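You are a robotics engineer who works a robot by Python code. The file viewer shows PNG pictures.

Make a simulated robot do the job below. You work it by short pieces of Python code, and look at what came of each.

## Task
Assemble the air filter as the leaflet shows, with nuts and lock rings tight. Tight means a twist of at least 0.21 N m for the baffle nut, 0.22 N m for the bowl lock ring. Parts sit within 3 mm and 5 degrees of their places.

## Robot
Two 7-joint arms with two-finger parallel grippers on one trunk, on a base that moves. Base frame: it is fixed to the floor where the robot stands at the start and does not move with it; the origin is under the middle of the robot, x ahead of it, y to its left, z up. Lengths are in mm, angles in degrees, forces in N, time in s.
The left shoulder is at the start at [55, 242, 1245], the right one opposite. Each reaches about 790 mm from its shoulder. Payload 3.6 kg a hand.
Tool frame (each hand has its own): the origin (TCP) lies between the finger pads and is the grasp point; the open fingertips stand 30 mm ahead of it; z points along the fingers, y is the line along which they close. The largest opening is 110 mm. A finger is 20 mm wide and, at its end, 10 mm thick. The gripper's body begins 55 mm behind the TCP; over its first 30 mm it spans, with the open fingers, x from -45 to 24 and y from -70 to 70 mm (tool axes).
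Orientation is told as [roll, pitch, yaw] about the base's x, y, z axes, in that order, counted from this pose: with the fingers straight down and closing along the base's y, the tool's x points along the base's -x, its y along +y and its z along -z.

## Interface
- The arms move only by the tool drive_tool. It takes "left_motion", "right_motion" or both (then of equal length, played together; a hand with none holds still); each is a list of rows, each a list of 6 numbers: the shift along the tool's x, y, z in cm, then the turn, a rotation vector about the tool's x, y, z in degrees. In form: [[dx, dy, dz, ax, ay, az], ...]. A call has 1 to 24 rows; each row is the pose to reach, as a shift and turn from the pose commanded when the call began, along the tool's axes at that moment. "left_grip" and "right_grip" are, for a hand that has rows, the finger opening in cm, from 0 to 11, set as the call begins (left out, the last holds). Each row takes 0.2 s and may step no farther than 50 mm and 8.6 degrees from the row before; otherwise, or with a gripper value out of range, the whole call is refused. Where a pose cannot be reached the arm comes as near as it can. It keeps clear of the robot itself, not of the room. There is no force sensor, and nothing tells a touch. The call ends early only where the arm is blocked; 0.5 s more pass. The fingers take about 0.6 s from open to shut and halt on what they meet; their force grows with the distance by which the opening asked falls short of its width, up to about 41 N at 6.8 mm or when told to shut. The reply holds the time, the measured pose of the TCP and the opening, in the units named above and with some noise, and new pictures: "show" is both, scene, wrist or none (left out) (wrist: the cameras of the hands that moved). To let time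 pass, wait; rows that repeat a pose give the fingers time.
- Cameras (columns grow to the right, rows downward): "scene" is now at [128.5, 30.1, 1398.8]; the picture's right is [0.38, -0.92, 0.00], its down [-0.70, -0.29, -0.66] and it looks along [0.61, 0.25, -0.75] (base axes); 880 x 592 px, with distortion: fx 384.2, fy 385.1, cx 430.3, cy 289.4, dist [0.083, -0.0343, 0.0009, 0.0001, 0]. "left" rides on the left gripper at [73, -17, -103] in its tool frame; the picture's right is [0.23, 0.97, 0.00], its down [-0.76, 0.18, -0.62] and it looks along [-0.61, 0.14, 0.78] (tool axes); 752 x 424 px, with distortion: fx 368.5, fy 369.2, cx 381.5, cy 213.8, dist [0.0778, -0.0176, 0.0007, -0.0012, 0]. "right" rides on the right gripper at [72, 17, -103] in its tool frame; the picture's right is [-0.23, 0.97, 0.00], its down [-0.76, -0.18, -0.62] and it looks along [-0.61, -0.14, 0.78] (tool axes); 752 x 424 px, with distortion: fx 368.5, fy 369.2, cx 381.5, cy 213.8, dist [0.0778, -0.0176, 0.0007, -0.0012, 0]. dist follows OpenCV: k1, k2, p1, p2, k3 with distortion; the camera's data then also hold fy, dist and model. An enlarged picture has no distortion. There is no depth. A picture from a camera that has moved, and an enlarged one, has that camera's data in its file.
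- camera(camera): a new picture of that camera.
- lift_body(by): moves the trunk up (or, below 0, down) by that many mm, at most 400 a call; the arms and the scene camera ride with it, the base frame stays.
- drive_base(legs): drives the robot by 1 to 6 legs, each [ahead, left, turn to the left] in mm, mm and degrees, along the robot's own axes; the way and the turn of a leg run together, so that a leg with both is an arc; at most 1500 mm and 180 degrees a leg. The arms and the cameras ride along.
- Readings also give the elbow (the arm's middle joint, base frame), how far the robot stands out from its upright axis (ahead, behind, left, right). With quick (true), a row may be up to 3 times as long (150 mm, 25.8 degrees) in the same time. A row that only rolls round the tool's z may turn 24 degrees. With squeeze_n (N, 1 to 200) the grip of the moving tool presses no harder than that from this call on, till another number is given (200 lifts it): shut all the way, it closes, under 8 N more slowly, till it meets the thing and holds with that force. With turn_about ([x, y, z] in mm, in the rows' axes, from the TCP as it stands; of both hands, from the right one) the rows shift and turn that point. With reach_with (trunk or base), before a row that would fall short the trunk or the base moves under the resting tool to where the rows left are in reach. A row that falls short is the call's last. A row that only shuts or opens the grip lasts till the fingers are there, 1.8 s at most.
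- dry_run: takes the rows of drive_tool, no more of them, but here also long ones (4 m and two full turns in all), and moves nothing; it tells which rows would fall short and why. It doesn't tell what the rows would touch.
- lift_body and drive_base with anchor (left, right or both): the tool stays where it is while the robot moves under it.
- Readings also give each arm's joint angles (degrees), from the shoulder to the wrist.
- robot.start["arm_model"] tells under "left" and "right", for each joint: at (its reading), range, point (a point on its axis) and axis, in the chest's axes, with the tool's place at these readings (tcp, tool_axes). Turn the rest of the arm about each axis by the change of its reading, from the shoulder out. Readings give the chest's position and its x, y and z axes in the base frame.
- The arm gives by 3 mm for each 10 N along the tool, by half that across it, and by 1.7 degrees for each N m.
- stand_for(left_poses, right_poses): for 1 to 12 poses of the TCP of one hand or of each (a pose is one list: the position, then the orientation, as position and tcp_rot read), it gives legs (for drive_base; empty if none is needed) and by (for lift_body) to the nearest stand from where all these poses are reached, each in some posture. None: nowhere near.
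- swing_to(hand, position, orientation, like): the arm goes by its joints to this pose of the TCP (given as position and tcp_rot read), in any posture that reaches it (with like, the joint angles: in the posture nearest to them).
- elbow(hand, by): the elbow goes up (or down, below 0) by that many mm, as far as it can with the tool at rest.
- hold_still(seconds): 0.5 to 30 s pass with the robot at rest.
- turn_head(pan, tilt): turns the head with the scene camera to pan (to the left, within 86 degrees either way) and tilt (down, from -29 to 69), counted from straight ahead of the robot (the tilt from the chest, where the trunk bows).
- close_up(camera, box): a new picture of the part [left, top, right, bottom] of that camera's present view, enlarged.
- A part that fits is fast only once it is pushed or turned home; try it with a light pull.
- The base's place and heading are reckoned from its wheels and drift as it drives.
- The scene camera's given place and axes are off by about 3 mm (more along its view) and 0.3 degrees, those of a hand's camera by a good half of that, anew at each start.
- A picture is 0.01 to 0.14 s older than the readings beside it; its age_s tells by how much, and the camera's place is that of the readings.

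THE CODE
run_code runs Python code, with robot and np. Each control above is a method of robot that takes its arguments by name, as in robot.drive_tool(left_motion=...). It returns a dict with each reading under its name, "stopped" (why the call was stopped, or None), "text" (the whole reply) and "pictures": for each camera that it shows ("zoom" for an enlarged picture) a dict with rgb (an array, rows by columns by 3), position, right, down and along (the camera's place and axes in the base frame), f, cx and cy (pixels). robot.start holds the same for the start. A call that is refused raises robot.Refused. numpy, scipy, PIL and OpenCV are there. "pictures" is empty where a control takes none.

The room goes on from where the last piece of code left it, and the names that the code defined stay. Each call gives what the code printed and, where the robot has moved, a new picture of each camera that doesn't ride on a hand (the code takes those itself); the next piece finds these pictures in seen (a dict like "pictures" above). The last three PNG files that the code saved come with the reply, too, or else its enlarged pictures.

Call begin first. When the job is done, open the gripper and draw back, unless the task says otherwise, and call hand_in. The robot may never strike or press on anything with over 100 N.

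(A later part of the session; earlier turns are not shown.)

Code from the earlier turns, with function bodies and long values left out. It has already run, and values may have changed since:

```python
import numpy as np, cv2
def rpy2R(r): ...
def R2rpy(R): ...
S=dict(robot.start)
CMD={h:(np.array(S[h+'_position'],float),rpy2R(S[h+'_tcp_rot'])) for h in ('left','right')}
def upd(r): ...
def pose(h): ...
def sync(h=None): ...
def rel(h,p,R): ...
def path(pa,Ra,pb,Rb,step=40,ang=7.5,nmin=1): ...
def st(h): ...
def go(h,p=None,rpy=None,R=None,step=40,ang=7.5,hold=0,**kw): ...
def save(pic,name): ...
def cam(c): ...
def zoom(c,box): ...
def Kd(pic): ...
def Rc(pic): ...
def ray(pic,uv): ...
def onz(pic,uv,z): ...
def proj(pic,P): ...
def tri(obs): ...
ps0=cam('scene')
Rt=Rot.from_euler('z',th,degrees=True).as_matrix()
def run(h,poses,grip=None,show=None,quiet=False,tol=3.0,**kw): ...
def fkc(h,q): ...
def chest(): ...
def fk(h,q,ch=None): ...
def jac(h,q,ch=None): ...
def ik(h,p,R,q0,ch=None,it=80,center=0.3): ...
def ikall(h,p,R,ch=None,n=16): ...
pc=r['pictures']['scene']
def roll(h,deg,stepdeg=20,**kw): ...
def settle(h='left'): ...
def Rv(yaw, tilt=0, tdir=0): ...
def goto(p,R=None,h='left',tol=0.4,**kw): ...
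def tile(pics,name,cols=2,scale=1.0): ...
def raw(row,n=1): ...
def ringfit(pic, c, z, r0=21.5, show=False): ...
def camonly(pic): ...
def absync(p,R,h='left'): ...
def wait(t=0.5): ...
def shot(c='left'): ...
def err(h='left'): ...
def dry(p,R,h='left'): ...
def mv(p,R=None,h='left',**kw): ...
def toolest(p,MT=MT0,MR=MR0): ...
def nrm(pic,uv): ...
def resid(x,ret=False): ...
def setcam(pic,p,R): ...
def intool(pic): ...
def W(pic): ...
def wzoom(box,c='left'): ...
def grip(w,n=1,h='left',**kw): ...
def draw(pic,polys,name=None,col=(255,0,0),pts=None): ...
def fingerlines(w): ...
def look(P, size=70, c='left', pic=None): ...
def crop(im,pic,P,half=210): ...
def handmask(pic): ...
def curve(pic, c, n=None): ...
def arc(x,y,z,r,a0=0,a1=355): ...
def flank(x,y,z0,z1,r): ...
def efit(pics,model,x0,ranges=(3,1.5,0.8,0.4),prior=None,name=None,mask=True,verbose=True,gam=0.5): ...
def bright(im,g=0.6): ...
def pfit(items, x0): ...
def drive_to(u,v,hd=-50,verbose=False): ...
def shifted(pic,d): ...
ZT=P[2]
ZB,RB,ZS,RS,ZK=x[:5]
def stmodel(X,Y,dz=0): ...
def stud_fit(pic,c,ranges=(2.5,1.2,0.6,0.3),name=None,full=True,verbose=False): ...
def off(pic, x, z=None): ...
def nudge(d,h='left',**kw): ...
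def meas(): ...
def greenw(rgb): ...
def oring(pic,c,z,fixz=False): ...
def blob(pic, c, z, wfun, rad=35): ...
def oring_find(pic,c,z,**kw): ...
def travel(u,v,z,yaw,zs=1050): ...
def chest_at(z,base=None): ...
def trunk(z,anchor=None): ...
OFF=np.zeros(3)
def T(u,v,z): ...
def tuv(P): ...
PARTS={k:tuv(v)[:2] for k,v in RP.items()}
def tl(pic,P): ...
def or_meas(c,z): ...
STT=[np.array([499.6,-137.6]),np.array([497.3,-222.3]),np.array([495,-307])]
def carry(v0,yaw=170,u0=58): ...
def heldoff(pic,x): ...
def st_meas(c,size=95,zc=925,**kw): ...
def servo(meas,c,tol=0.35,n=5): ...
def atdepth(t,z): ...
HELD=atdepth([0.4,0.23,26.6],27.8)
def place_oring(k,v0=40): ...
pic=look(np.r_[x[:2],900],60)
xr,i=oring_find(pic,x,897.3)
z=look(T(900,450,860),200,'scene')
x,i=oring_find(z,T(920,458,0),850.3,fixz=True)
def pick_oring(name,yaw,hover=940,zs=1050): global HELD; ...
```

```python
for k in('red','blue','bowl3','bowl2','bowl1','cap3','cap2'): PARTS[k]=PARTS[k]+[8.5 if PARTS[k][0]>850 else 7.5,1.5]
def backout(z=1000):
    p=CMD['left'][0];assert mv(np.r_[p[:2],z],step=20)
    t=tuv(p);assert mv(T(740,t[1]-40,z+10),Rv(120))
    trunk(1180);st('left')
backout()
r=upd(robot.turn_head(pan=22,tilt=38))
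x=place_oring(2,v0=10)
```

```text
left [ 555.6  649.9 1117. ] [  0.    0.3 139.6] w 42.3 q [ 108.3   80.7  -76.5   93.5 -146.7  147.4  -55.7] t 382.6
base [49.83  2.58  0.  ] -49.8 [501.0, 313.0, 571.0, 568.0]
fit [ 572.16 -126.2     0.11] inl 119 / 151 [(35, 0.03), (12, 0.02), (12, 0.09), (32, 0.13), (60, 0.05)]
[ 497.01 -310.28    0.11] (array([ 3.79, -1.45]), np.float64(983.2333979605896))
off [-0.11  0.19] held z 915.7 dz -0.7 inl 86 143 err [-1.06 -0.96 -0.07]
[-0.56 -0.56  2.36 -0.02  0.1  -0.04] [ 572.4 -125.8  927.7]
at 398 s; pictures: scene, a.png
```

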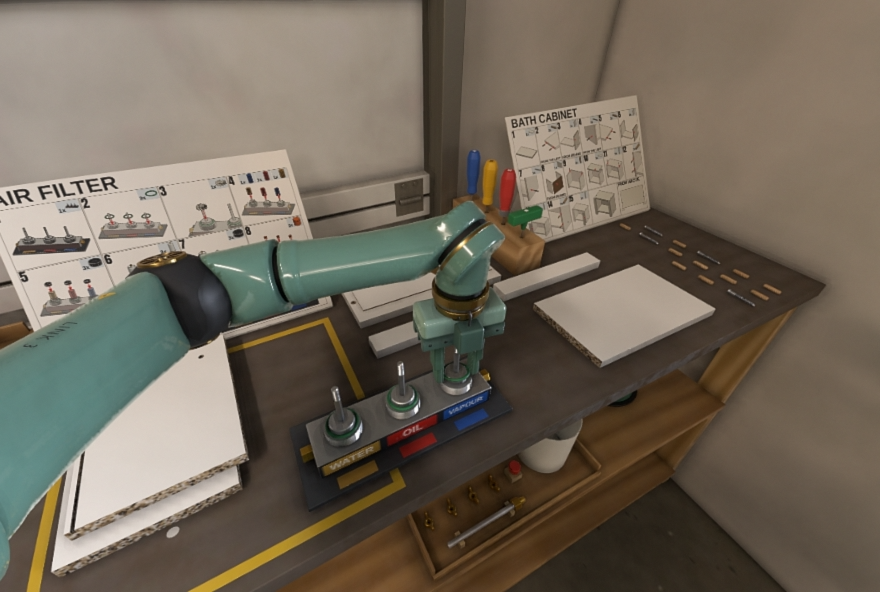

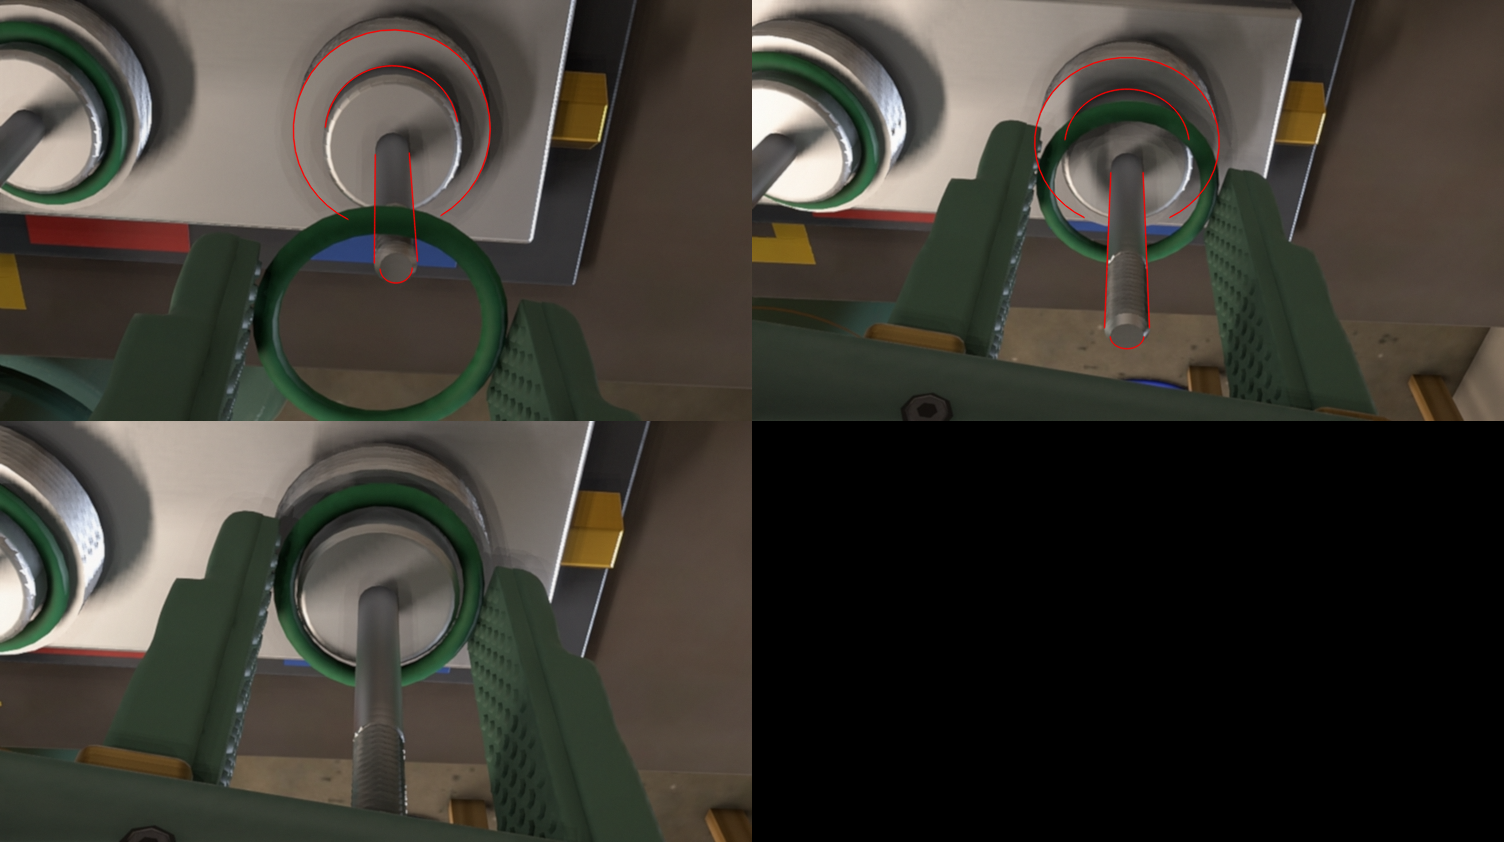

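```python
grip(52);wait(0.5);print(err());nudge([0,0,60],step=12);wait()
pic=look(np.r_[x[:2],900],60);xr,i=oring_find(pic,x,897.3);print(xr,i['inl'],i['n']);save(i['ims'][0],'a')
nudge([0,0,75],step=25);assert mv(T(580,-120,1070));wait()
z=look(T(*STT[1],905),150,'scene');save(z,'b')
```

```text
[ 0.14 -0.36 -0.34 -0.02  0.1  -0.04]
[ 574.87 -124.4   908.62    1.97] 43 132
at 405 s; pictures: scene, a.png, b.png
```

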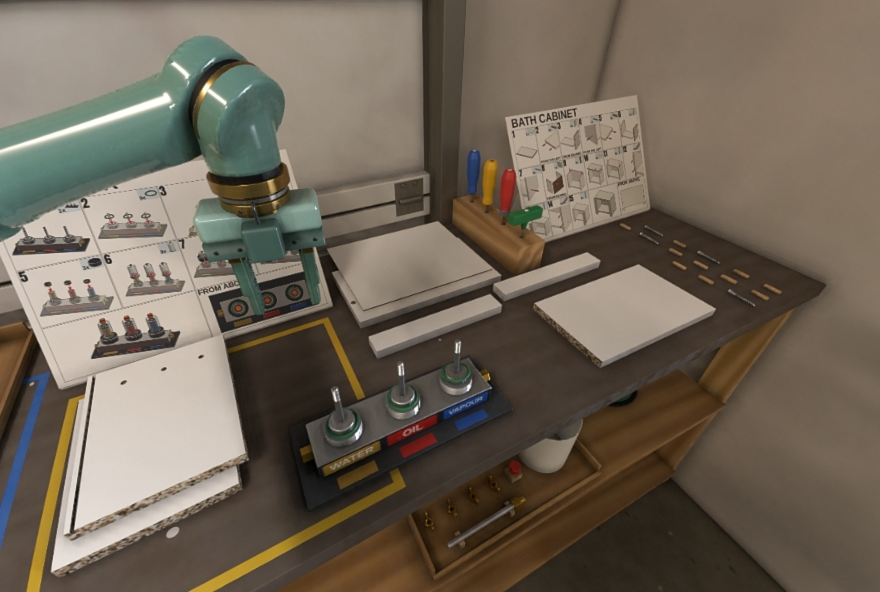

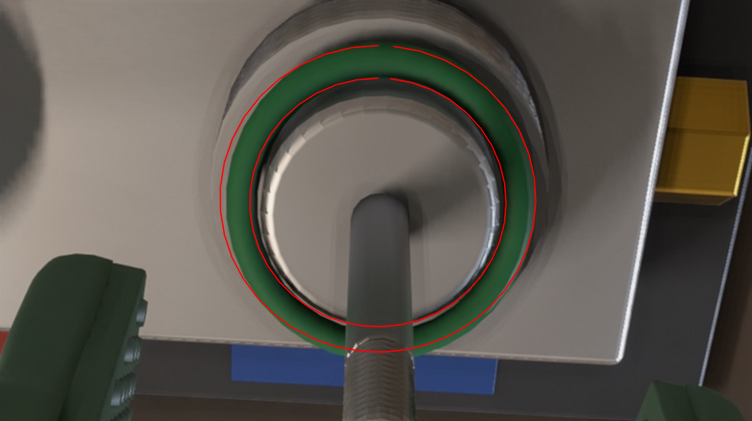

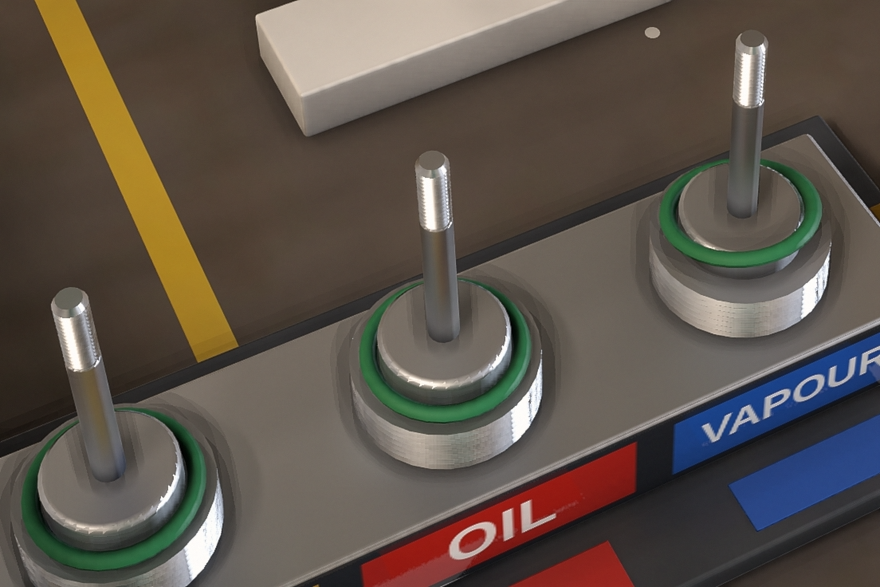

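```python
grip(0,squeeze_n=10)
u,v=STT[2];dirv=np.array([np.cos(np.radians(170)),np.sin(np.radians(170))]);c=np.array([u,v])+28*dirv
travel(c[0],c[1],1005,170)
assert mv(T(c[0],c[1],945),step=10);wait()
HELD=np.array([28.,0,30])
x,o,hz,i=servo(st_meas,T(u,v,0),0.5);im1=i['ims'][0]
print(hz)
z=look(T(u,v,905),60,'scene');tile([im1,z],'a')
```

```text
off [-1.3  -1.28] held z 921.1 dz -5.6 inl 39 122 err [-0.8   0.06  0.3 ]
off [0.92 0.09] held z 919.1 dz -4.1 inl 44 112 err [-0.8   0.34  0.  ]
off [-0.99  0.33] held z 921.7 dz -5.7 inl 38 111 err [-0.83 -0.33  0.5 ]
off [-0.33 -1.45] held z 920.1 dz -3.6 inl 47 121 err [0.76 0.83 1.2 ]
off [0.01 0.21] held z 921.8 dz -6.2 inl 38 109 err [0.3  0.88 0.9 ]
921.7803556625795
at 418 s; pictures: scene, a.png
```

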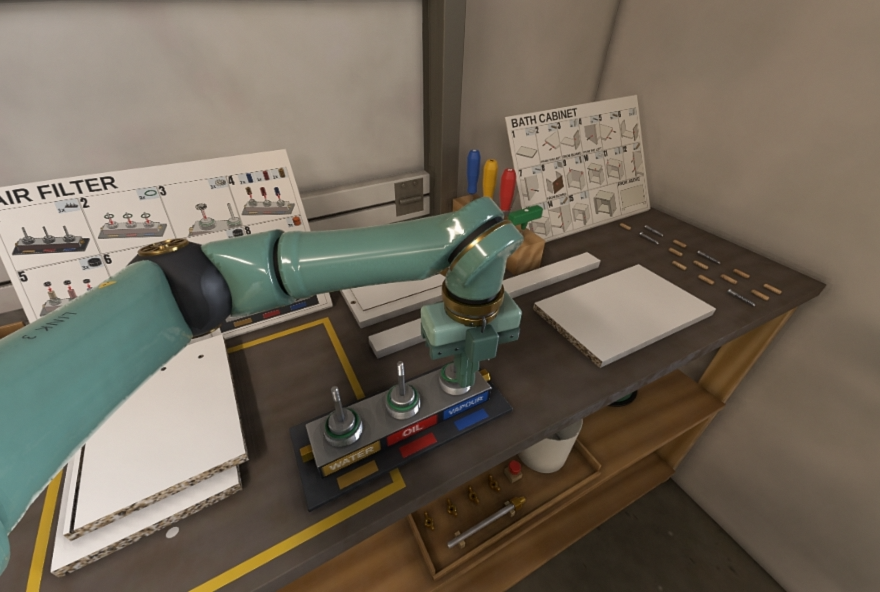

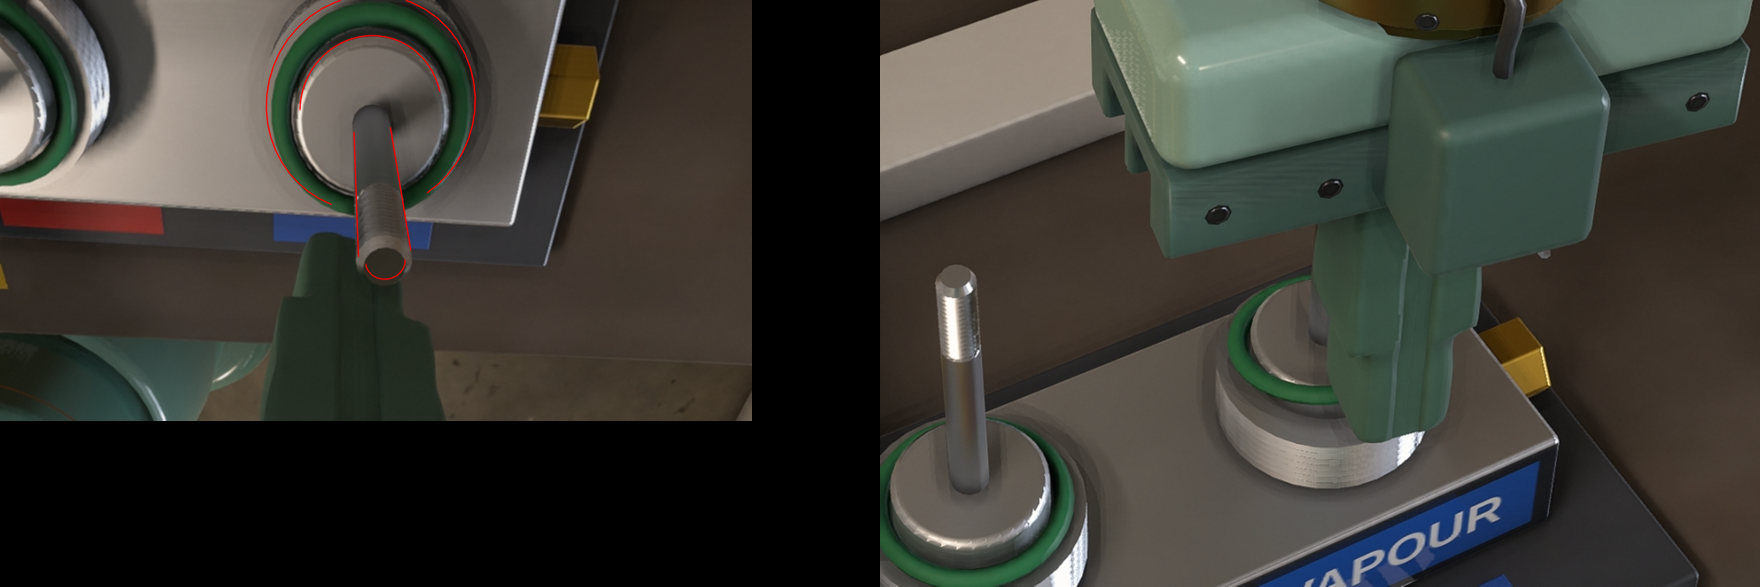

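```python
def stud_fit(pic,c,ranges=(2.5,1.2,0.6,0.3),name=None,zlo=None,verbose=False,pw=0.3):
    m=lambda x: arc(x[0],x[1],ZT+x[2],2.9,110,250)+arc(x[0],x[1],ZT+x[2],2.9,-100,100)+flank(x[0],x[1],(zlo or ZS+3)+x[2],ZT-2.5+x[2],3.97)+([] if zlo else arc(x[0],x[1],ZS+x[2],4,-70,70))
    return efit([pic],m,[c[0],c[1],0],ranges=ranges,prior=lambda x:[x[2]*pw],name=name,verbose=verbose)
x,o,hz,i=st_meas(T(u,v,0),size=70,zc=935,verbose=True);print(tuv(x));save(i['ims'][0],'a')
```

```text
fit [ 571.24 -126.39   -2.46] inl 48 / 54 [(0, None), (0, None), (12, 0.03), (14, 0.05), (28, 0.02)]
off [1.46 1.16] held z 918.0 dz -2.5 inl 48 54 err [0.3  0.88 0.9 ]
[ 496.08 -310.14   -2.46]
at 418 s; pictures: a.png
```

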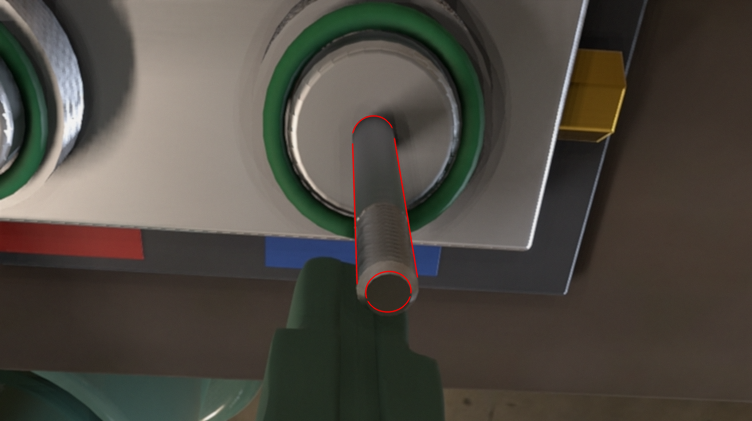

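```python
_hm=handmask
MASKMODE=['all']
def handmask(pic):
    if MASKMODE[0]=='body' and 'tool' in pic:
        q=dict(pic);q['w']=400;return _hm(q)
    return _hm(pic)
def stud_fit(pic,c,ranges=(2.5,1.2,0.6,0.3),name=None,zlo=None,verbose=False,pw=0.3):
    m=lambda x: arc(x[0],x[1],ZT+x[2],2.9,110,250)+arc(x[0],x[1],ZT+x[2],2.9,-100,100)+flank(x[0],x[1],(zlo or ZS+3)+x[2],ZT-2.5+x[2],3.97)+([] if zlo else arc(x[0],x[1],ZS+x[2],4,-70,70))
    MASKMODE[0]='body'
    try: return efit([pic],m,[c[0],c[1],0],ranges=ranges,prior=lambda x:[x[2]*pw],name=name,verbose=verbose)
    finally: MASKMODE[0]='all'
x,o,hz,i=servo(lambda c:st_meas(c,size=70,zc=935,verbose=True),T(u,v,0),0.5,3);im1=i['ims'][0]
nudge([0,0,908-hz],step=3);wait()
x,o,hz,i=st_meas(x,size=70,zc=935)
nudge(np.r_[o*0.7,904.5-hz],step=2);
nudge(np.r_[(Rt@np.r_[dirv,0])[:2]*0.6,-4.3],step=1);wait();print(err())
x,o,hz,i=st_meas(x,size=70,zc=935)
tile([im1,i['ims'][0]],'a')
```

```text
fit [ 571.69 -126.06   -0.52] inl 115 / 124 [(28, 0.05), (40, 0.02), (14, 0.08), (14, 0.04), (28, 0.07)]
off [1.91 1.49] held z 916.1 dz -0.5 inl 115 124 err [0.3  0.88 0.9 ]
fit [ 571.14 -125.66    0.07] inl 117 / 124 [(28, 0.04), (40, 0.02), (14, 0.09), (14, 0.04), (28, 0.08)]
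off [ 0.13 -0.1 ] held z 915.6 dz 0.1 inl 117 124 err [-0.72  1.09  1.2 ]
off [0.83 1.01] held z 906.7 dz 0.0 inl 114 124 err [-0.62 -0.91  0.08]
[-0.81  0.29  0.8   0.02 -0.1   0.06]
off [-0.42  0.24] held z 902.1 dz 0.2 inl 115 124 err [-0.81  0.29  0.8 ]
at 423 s; pictures: scene, a.png
```

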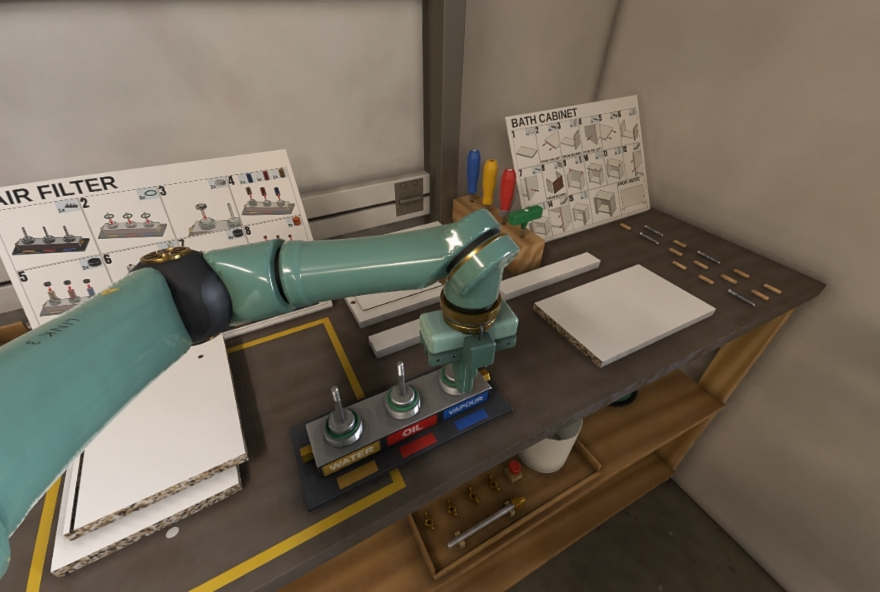

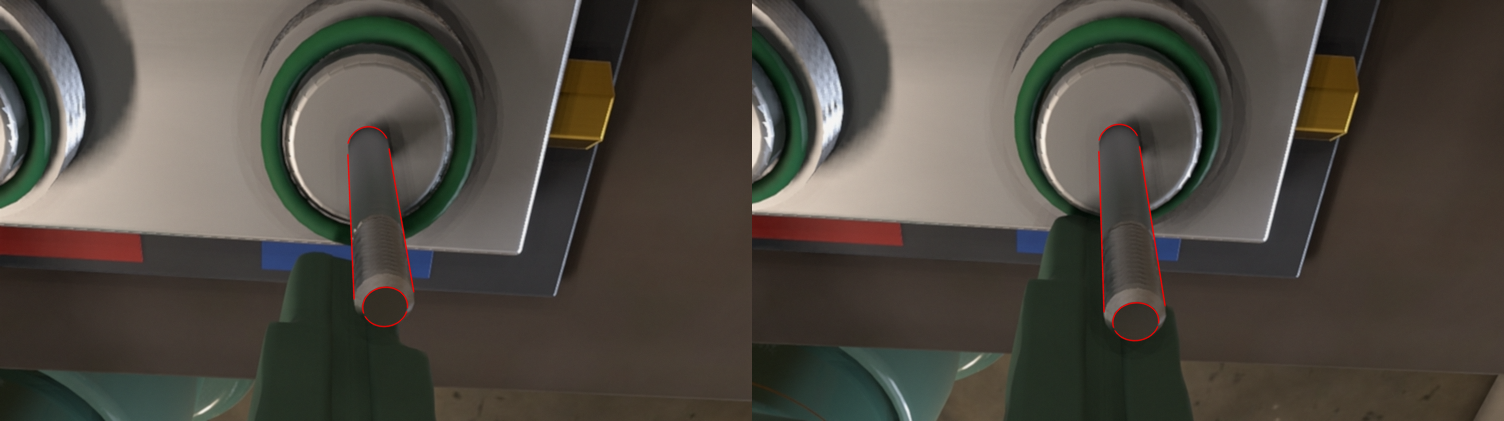

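```python
nudge([0,0,-2.3],step=1);wait();x,o,hz,i=st_meas(x,size=70,zc=935);STT[2]=tuv(x)[:2]
nudge([0,0,110],step=20);grip(54,squeeze_n=200)
assert mv(T(*STT[2],1000));wait()
pic=look(np.r_[x[:2],900],60);xr,i=oring_find(pic,x,897.3);print(xr,i['inl'],i['n']);save(i['ims'][0],'a')
assert mv(T(*STT[2],1060));assert mv(T(580,-120,1070));wait()
z=look(T(*STT[1],905),150,'scene');save(z,'b')
```

```text
off [-0.18  0.31] held z 899.1 dz -0.6 inl 114 124 err [-0.41  0.29 -0.1 ]
[ 571.76 -126.39  898.41    2.1 ] 93 111
at 431 s; pictures: scene, a.png, b.png
```

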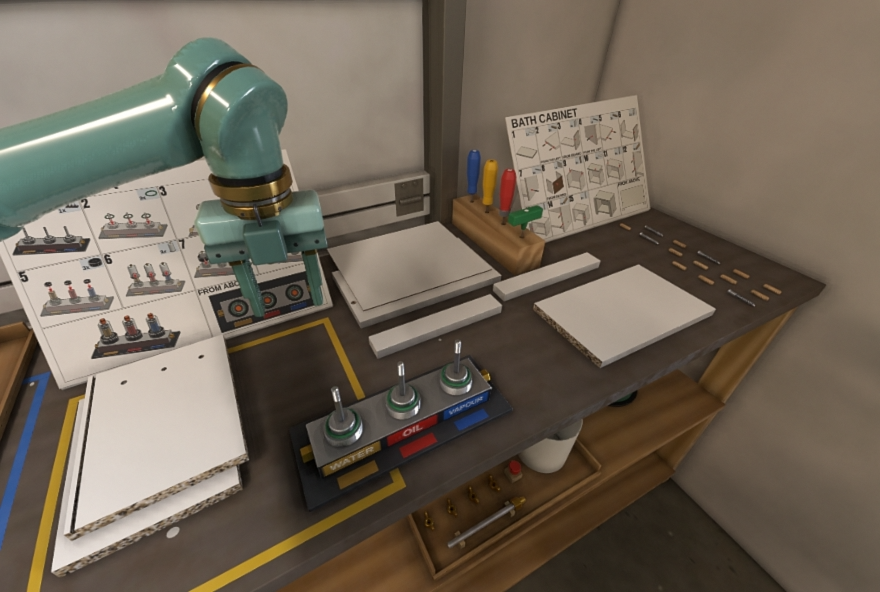

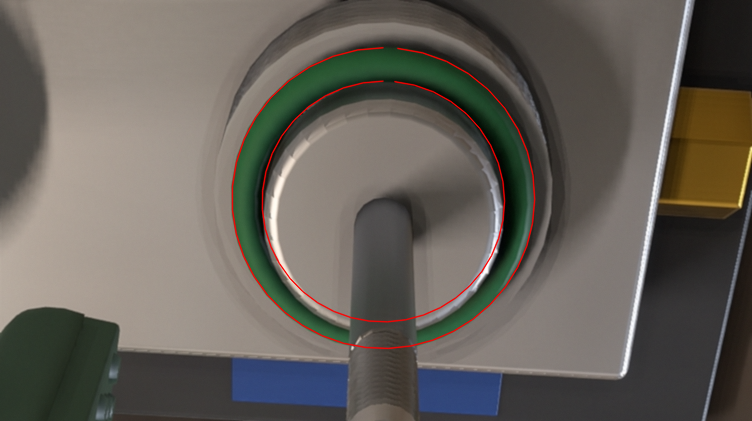

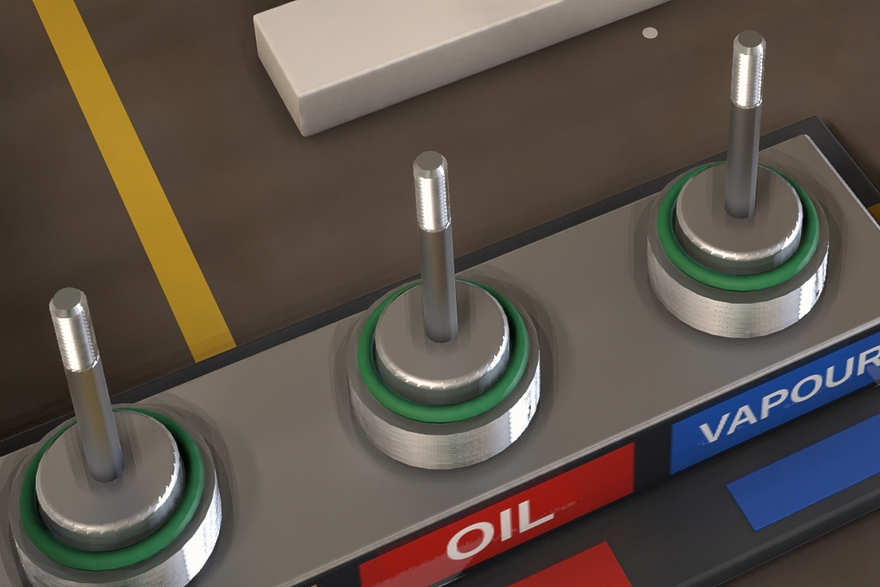

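```python
def ortho(pic,c,z,half=50,sc=7):
    g=np.arange(-half,half,1/sc);V,U=np.meshgrid(-g,-g);t=tuv(np.r_[c[:2],0])
    P=(np.c_[t[0]+U.ravel(),t[1]+V.ravel(),np.full(U.size,z)])@Rt.T+OFF
    uv=proj(pic,P).reshape(*U.shape,2).astype(np.float32);im=cv2.remap(pic['rgb'],uv[...,0],uv[...,1],cv2.INTER_LINEAR)
    for k in range(-int(half//10)*10,int(half)+1,10):
        q=int((half+k)*sc);cv2.line(im,(q,0),(q,8),(255,255,0),1);cv2.line(im,(0,q),(8,q),(255,255,0),1)
    return im
def drawfing(im,yaw,w,half=50,sc=7,d=(0,0),col=(255,0,0)):
    a=np.radians(yaw);ex=np.array([np.cos(a),np.sin(a)]);ey=np.array([-ex[1],ex[0]])
    for s in(1,-1):
        Q=np.array([ex*x+ey*s*y+d for x,y in((-10,w/2),(10,w/2),(10,w/2+10),(-10,w/2+10))])
        cv2.polylines(im,[np.round((half-Q[:,::-1])*sc).astype(np.int32)],True,col,1,cv2.LINE_AA)
carry(430,yaw=170)
r=upd(robot.turn_head(pan=30,tilt=40))
u,v=PARTS['vane'];travel(u,v-15,975,100)
pic=look(T(u,v,852),90)
def vane_fit(pic,c,ranges=(2,1,0.5,0.3),z=856.4,pw=0.3):
    m=lambda x: arc(x[0],x[1],x[2],4.54)+arc(x[0],x[1],x[2],8.8)
    return efit([pic],m,[c[0],c[1],z],ranges=ranges,prior=lambda x:[(x[2]-z)*pw],verbose=False)
save(pic,'a')
im=ortho(pic,T(u,v,0),854.5);save(im,'b')
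```

```text
base [ 55.49 433.29   0.  ] -50.3 [524.0, 290.0, 571.0, 568.0]
at 440 s; pictures: scene, a.png, b.png
```

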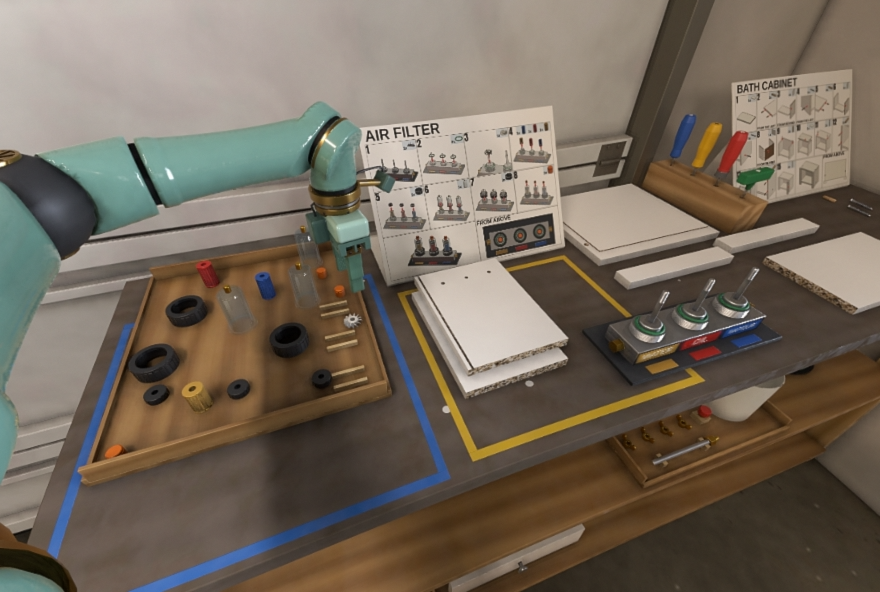

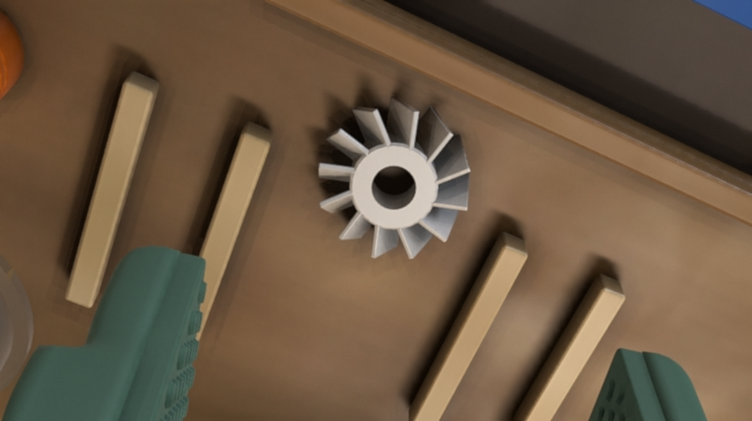

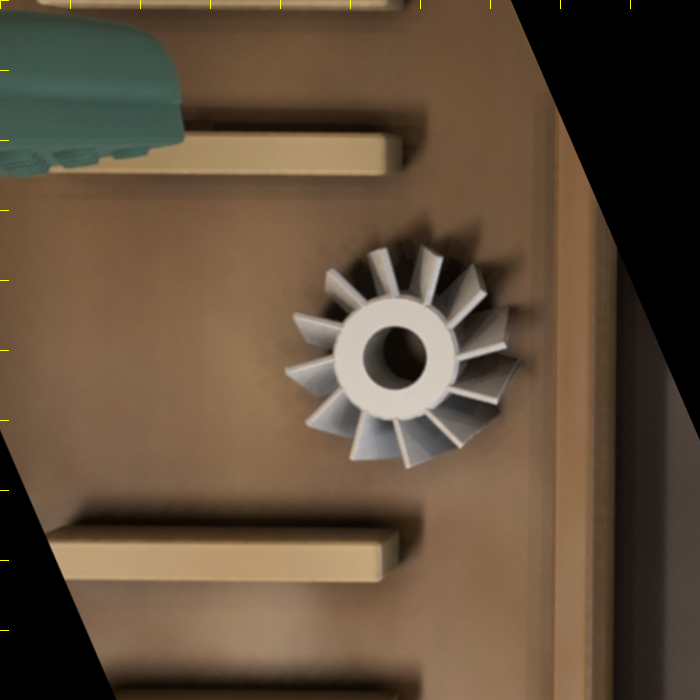

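```python
c=onz(pic,(394,187),856.4);x,i=vane_fit(pic,c);print(x,tuv(x),i['inl'],i['n'],i['per'])
vu,vv=tuv(x)[:2]
grip(0,squeeze_n=10)
assert mv(T(vu,vv+29,960),Rv(90));assert mv(T(vu,vv+29,895),step=10);wait()
pic=look(x,60);x,i=vane_fit(pic,x);print(x,tuv(x),i['inl'],i['n'],'tool',tl(pic,x));im1=i['ims'][0]
HELD=np.array([29.,0,30]);o,hz=heldoff(pic,x);print(o,hz)
nudge(o);nudge([0,0,850.3-hz],step=4);wait()
pic=look(x,60);x,i=vane_fit(pic,x);print(x,tuv(x),i['inl'],i['n'],'tool',tl(pic,x));t=tl(pic,x)
nudge(Rt@[0,-(t[0]-25.5+9),0],step=1.5);wait()
nudge(Rt@[0,3,0],step=1.5);wait()
pic=look(x,60);x,i=vane_fit(pic,x+Rt@[0,-9,0],ranges=(3,2,1,0.5,0.3));print(x,tuv(x),i['inl'],i['n'],'tool',tl(pic,x))
nudge([0,0,60],step=15);grip(40,squeeze_n=200)
assert mv(np.r_[x[:2],940]);wait()
pic=look(x,70);x,i2=vane_fit(pic,x);print(x,tuv(x),i2['inl'],i2['n'],'tool',tl(pic,x))
im=ortho(pic,x,854.5);drawfing(im,90,38,d=(0,-2.5));save(im,'b');tile([im1,i['ims'][0]],'a')
```

```text
[567.66 521.43 850.45] [709.35 301.58 850.45] 110 142 [(71, 0.03), (71, 0.12)]
[568.69 519.79 856.23] [709.77 299.69 856.23] 99 141 tool [30.64 -1.53 38.93]
[ 1.97 -1.05] 865.155379772991
[568.48 521.08 856.34] [710.01 300.97 856.34] 87 142 tool [28.35  1.11 24.76]
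[569.86 514.04 855.01] [708.96 293.87 855.01] 89 142 tool [26.6   1.87 24.51]
[569.99 515.06 853.74] [709.42 294.79 853.74] 90 142 tool [-1.6  -0.25 85.88]
at 456 s; pictures: scene, b.png, a.png
```

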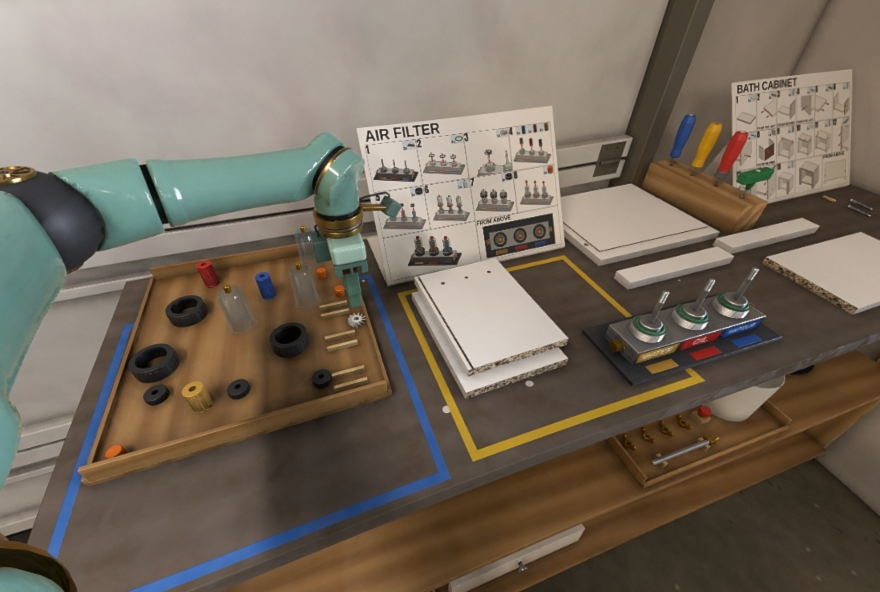

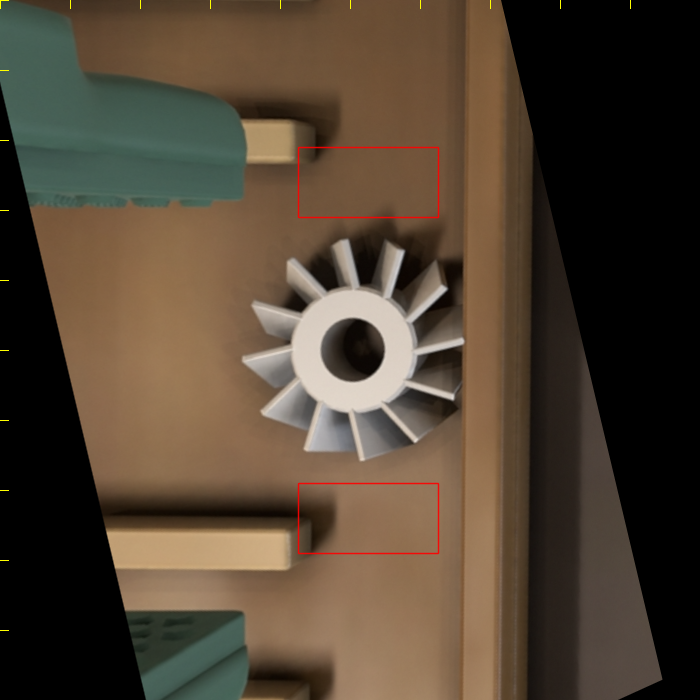

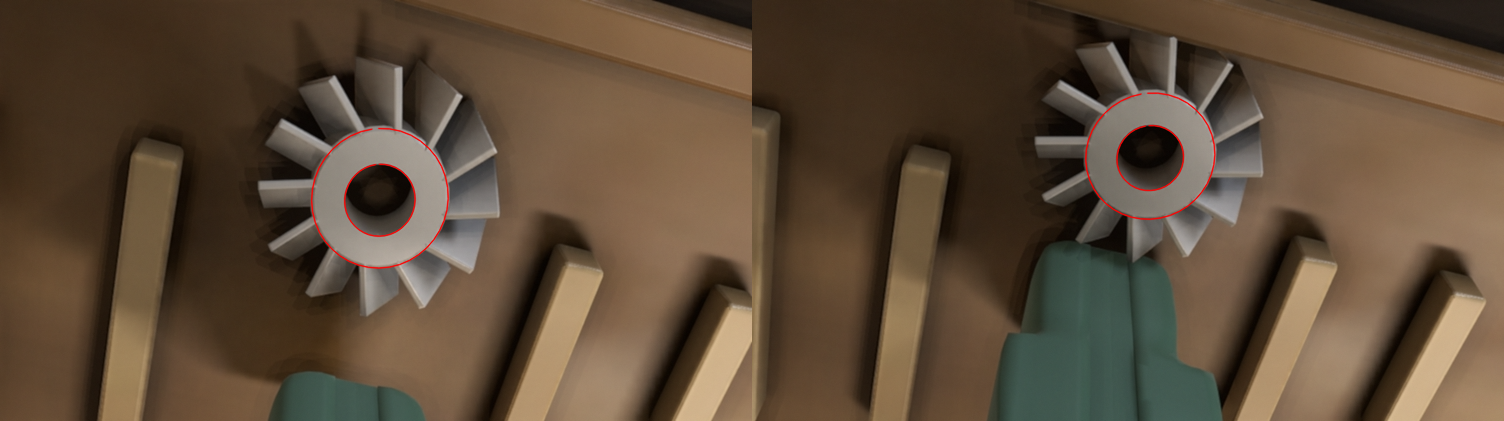

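```python
def vane_fit(pic,c,ranges=(2,1,0.5,0.3),z=856.4,pw=2):
    m=lambda x: arc(x[0],x[1],x[2],4.5)+arc(x[0],x[1],x[2],x[3],100,260)
    x,i=efit([pic],m,[c[0],c[1],z,8.9],ranges=ranges,prior=lambda x:[(x[2]-z)*pw,(x[3]-8.9)],verbose=False);return x[:3],i
def vmeas(c):
    pic=look(np.r_[c[:2],856.4],60);x,i=vane_fit(pic,c);o,hz=heldoff(pic,x);print('tool',tl(pic,x),'off',o,'inl',i['inl'],i['n'],'tcpz',round(pic['tp'][2],1));i['t']=tl(pic,x);return x,o,hz,i
HELD=np.array([-4.3,0,30]);grip(38)
x,o,hz,i=vmeas(x);nudge(o);nudge([0,0,861-hz],step=8);wait()
x,o,hz,i=servo(vmeas,x,0.6);im1=i['ims'][0]
nudge([0,0,849.8-hz],step=3);wait();x,o,hz,i=vmeas(x);tv=i['t']
print(grip(0,squeeze_n=10));wait();x,o,hz,i=vmeas(x);HELD=i['t'];im2=i['ims'][0]
nudge([0,0,35],step=6);wait()
pic=look(x+[0,0,35],60);x2,i=vane_fit(pic,x,z=891.4);print(tl(pic,x2),S['left_gripper_width'])
tile([im1,im2,i['ims'][0]],'a')
```

```text
tool [-0.23 -0.99 83.2 ] off [ 2.17 -3.65] inl 93 103 tcpz 939.6
tool [-3.42  0.32 36.54] off [-0.03 -0.95] inl 94 103 tcpz 892.9
tool [-4.38  0.17 35.31] off [-0.19 -0.  ] inl 95 103 tcpz 891.7
tool [-4.2   0.12 24.31] off [-0.06 -0.12] inl 96 103 tcpz 880.7
30.0
tool [-3.79  0.26 24.19] off [-0.05 -0.56] inl 94 103 tcpz 880.6
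[-3.47  0.19 23.77] 30.0
at 466 s; pictures: scene, a.png
```

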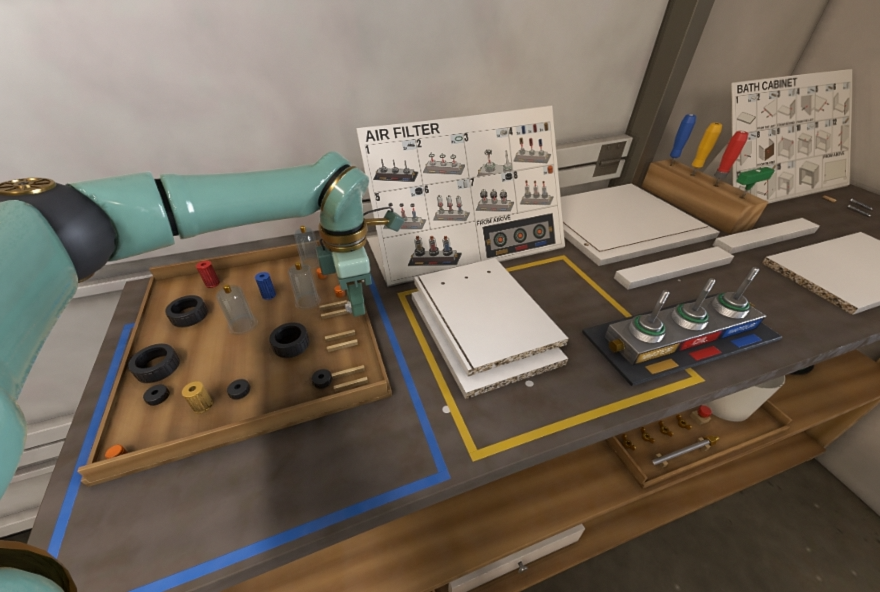

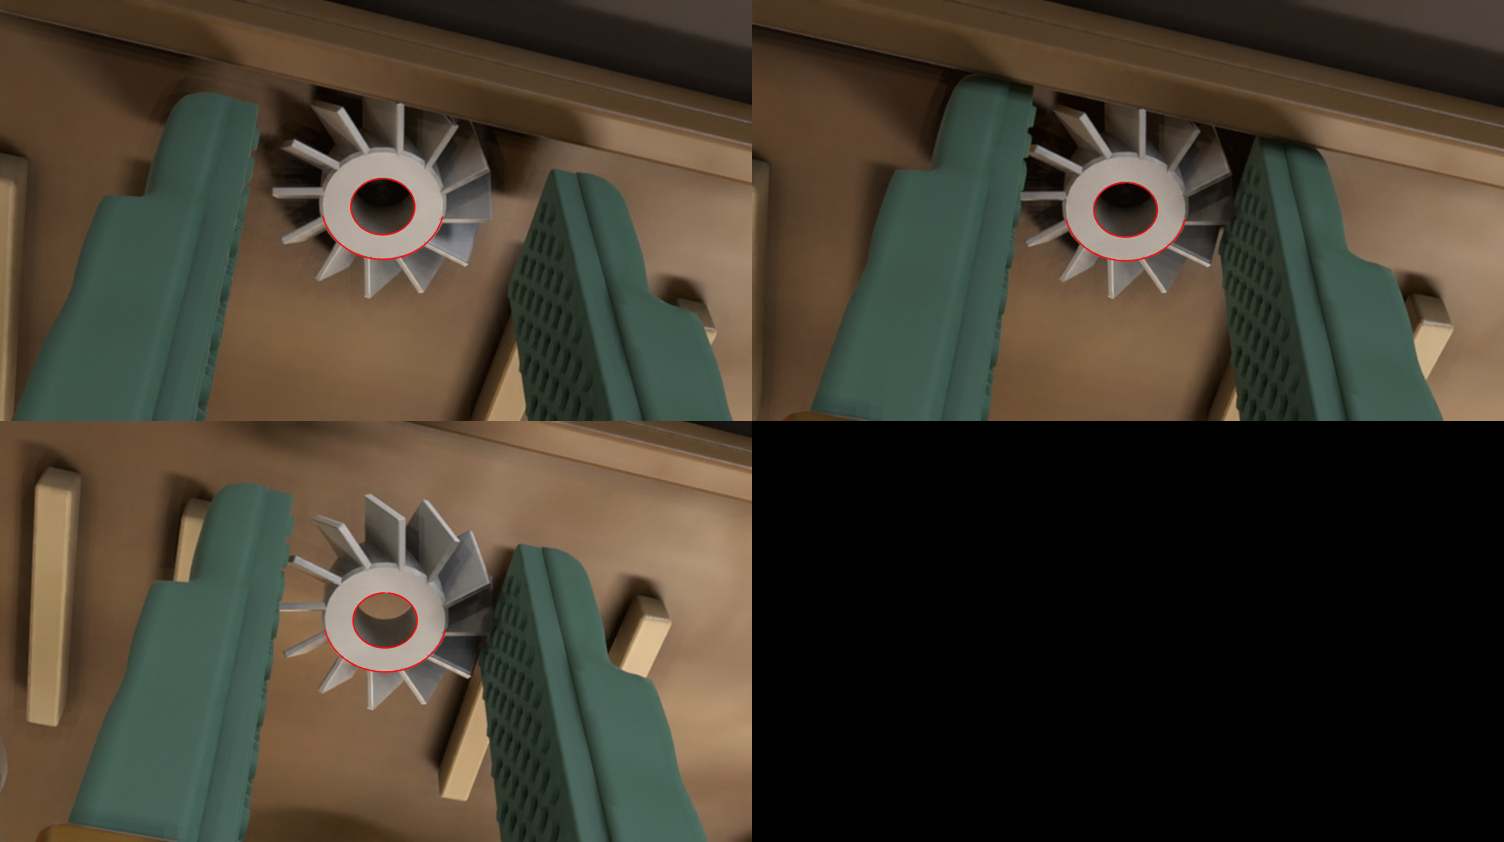

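```python
HELD=np.array([-3.8,0.25,32.2]);OCC=[None]
def cylmask(pic,t,r,z0,z1):
    q=intool(pic);a=np.linspace(0,2*np.pi,40);P=np.vstack([np.c_[t[0]+r*np.cos(a),t[1]+r*np.sin(a),0*a+z] for z in(z0,z1)])
    m=np.zeros(pic['rgb'].shape[:2],np.uint8);cv2.fillConvexPoly(m,cv2.convexHull(np.clip(proj(q,P),-9e3,9e3).astype(np.int32)),1);return m>0
def handmask(pic):
    if 'tool' not in pic: return _hm(pic)
    if MASKMODE[0]=='body':
        q=dict(pic);q['w']=400;return _hm(q)
    m=_hm(pic)
    if MASKMODE[0]=='held' and OCC[0] is not None:
        for r,z0,z1 in OCC[0]: m|=cylmask(pic,HELD,r,z0,z1)
    return m
SP=[ZS-1.2,16.2]
def stn_fit(pic,c,ranges=(2,1.2,0.6,0.3),pw=2,verbose=False,dz0=0):
    m=lambda x: arc(x[0],x[1],ZT+x[2],2.9,110,250)+arc(x[0],x[1],ZT+x[2],2.9,-100,100)+flank(x[0],x[1],ZS+2+x[2],ZS+25+x[2],3.97)+flank(x[0],x[1],ZS+27+x[2],ZT-2.5+x[2],3.97)+arc(x[0],x[1],ZS+x[2],4,-70,70)+arc(x[0],x[1],SP[0]+x[2],SP[1],85,150)+arc(x[0],x[1],SP[0]+x[2],SP[1],210,275)
    MASKMODE[0]='held'
    try: return efit([pic],m,[c[0],c[1],dz0],ranges=ranges,prior=lambda x:[(x[2]-dz0)*pw],verbose=verbose)
    finally: MASKMODE[0]='all'
def sn_meas(c,size=75,zc=930,**kw):
    pic=look(np.r_[c[:2],zc],size);x,i=stn_fit(pic,c,**kw);o,hz=heldoff(pic,x);i['pic']=pic
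    print('off',o,'held z',round(hz-x[2],1),'dz',round(x[2],1),'inl',i['inl'],i['n'],'err',err()[:3]);return x,o,hz-x[2],i
OCC[0]=[(16.5,23,33)]
carry(50)
travel(*STT[0],1040,170)
x,o,hz,i=sn_meas(T(*STT[0],0),size=85,ranges=(7,4,2,1,0.5,0.3),verbose=True);save(i['ims'][0],'a');print(tuv(x))
```

```text
base [50.97 47.06  0.  ] -50.5 [519.0, 323.0, 572.0, 568.0]
fit [519.4   39.56  -0.  ] inl 55 / 125 [(21, 0.13), (33, 0.19), (3, 0.78), (11, 0.07), (12, 0.35), (14, 0.04), (14, 0.15), (10, 0.63), (7, 0.42)]
off [6.22 3.2 ] held z 1007.9 dz -0.0 inl 55 125 err [-0.65 -0.8  -0.2 ]
[ 502.73 -136.42   -0.  ]
at 477 s; pictures: scene, a.png
```

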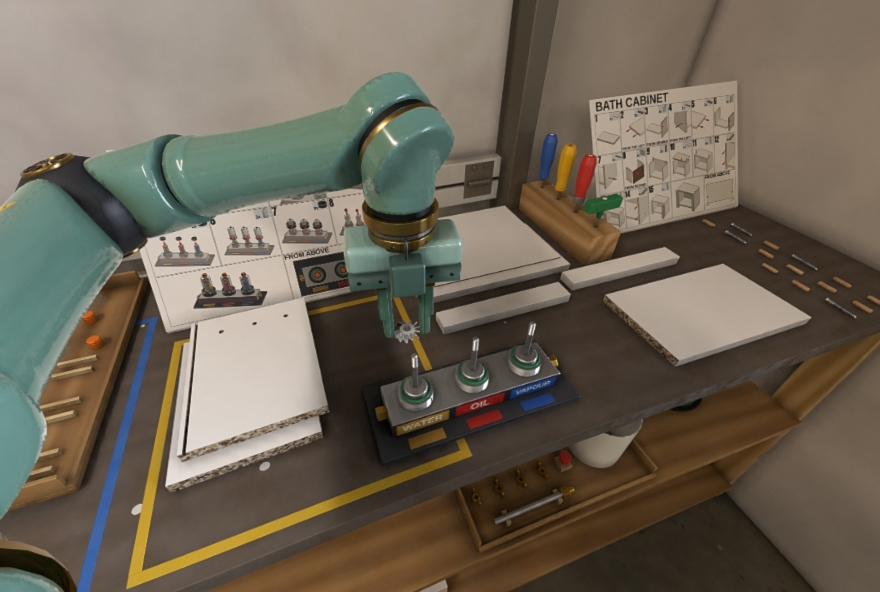

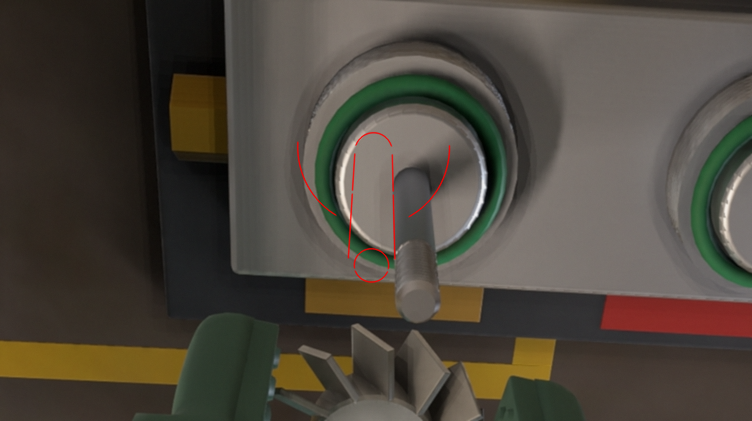

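```python
STT=[np.array([499.6,-137.6]),np.array([497.6,-222.6]),np.array([495.6,-307.6])]
def coarse_station(k):
    global OFF
    pic=look(T(*STT[k],910),100);x,i=oring_find(pic,T(*STT[k],0),898.2,fixz=True);assert i['inl']>40,i['inl']
    d=x[:2]-T(*STT[k],0)[:2];OFF=OFF+np.r_[d,0];print('drift',d,'OFF',OFF);return np.r_[x[:2],0]
c=coarse_station(0)
x,o,hz,i=sn_meas(c,size=85,verbose=True);nudge(o);wait()
x,o,hz,i=sn_meas(x,size=70,verbose=True);im1=i['ims'][0]
nudge(np.r_[o,972-hz],step=8);wait()
x,o,hz,i=sn_meas(x,size=65,verbose=True)
tile([im1,i['ims'][0]],'a')
```

```text
drift [-1.33 -7.82] OFF [-1.33 -7.82  0.  ]
fit [515.84  29.32   0.01] inl 128 / 164 [(19, 0.22), (35, 0.05), (14, 0.07), (14, 0.04), (14, 0.07), (14, 0.06), (28, 0.05), (13, 0.15), (13, 0.24)]
off [ 2.66 -7.03] held z 1007.9 dz 0.0 inl 128 164 err [-0.65 -0.8  -0.2 ]
fit [514.97  30.42  -0.  ] inl 137 / 160 [(12, 0.04), (38, 0.09), (14, 0.03), (14, 0.02), (14, 0.03), (14, 0.05), (28, 0.07), (13, 0.16), (13, 0.14)]
off [0.21 0.64] held z 1007.6 dz -0.0 inl 137 160 err [-1.41  0.34 -0.4 ]
fit [516.27  29.92   0.01] inl 71 / 86 [(0, None), (0, None), (14, 0.03), (14, 0.02), (2, 0.05), (2, 0.03), (28, 0.06), (13, 0.13), (13, 0.06)]
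off [ 0.2 -0.3] held z 971.4 dz 0.0 inl 71 86 err [-0.32  0.19 -0.33]
at 480 s; pictures: scene, a.png
```

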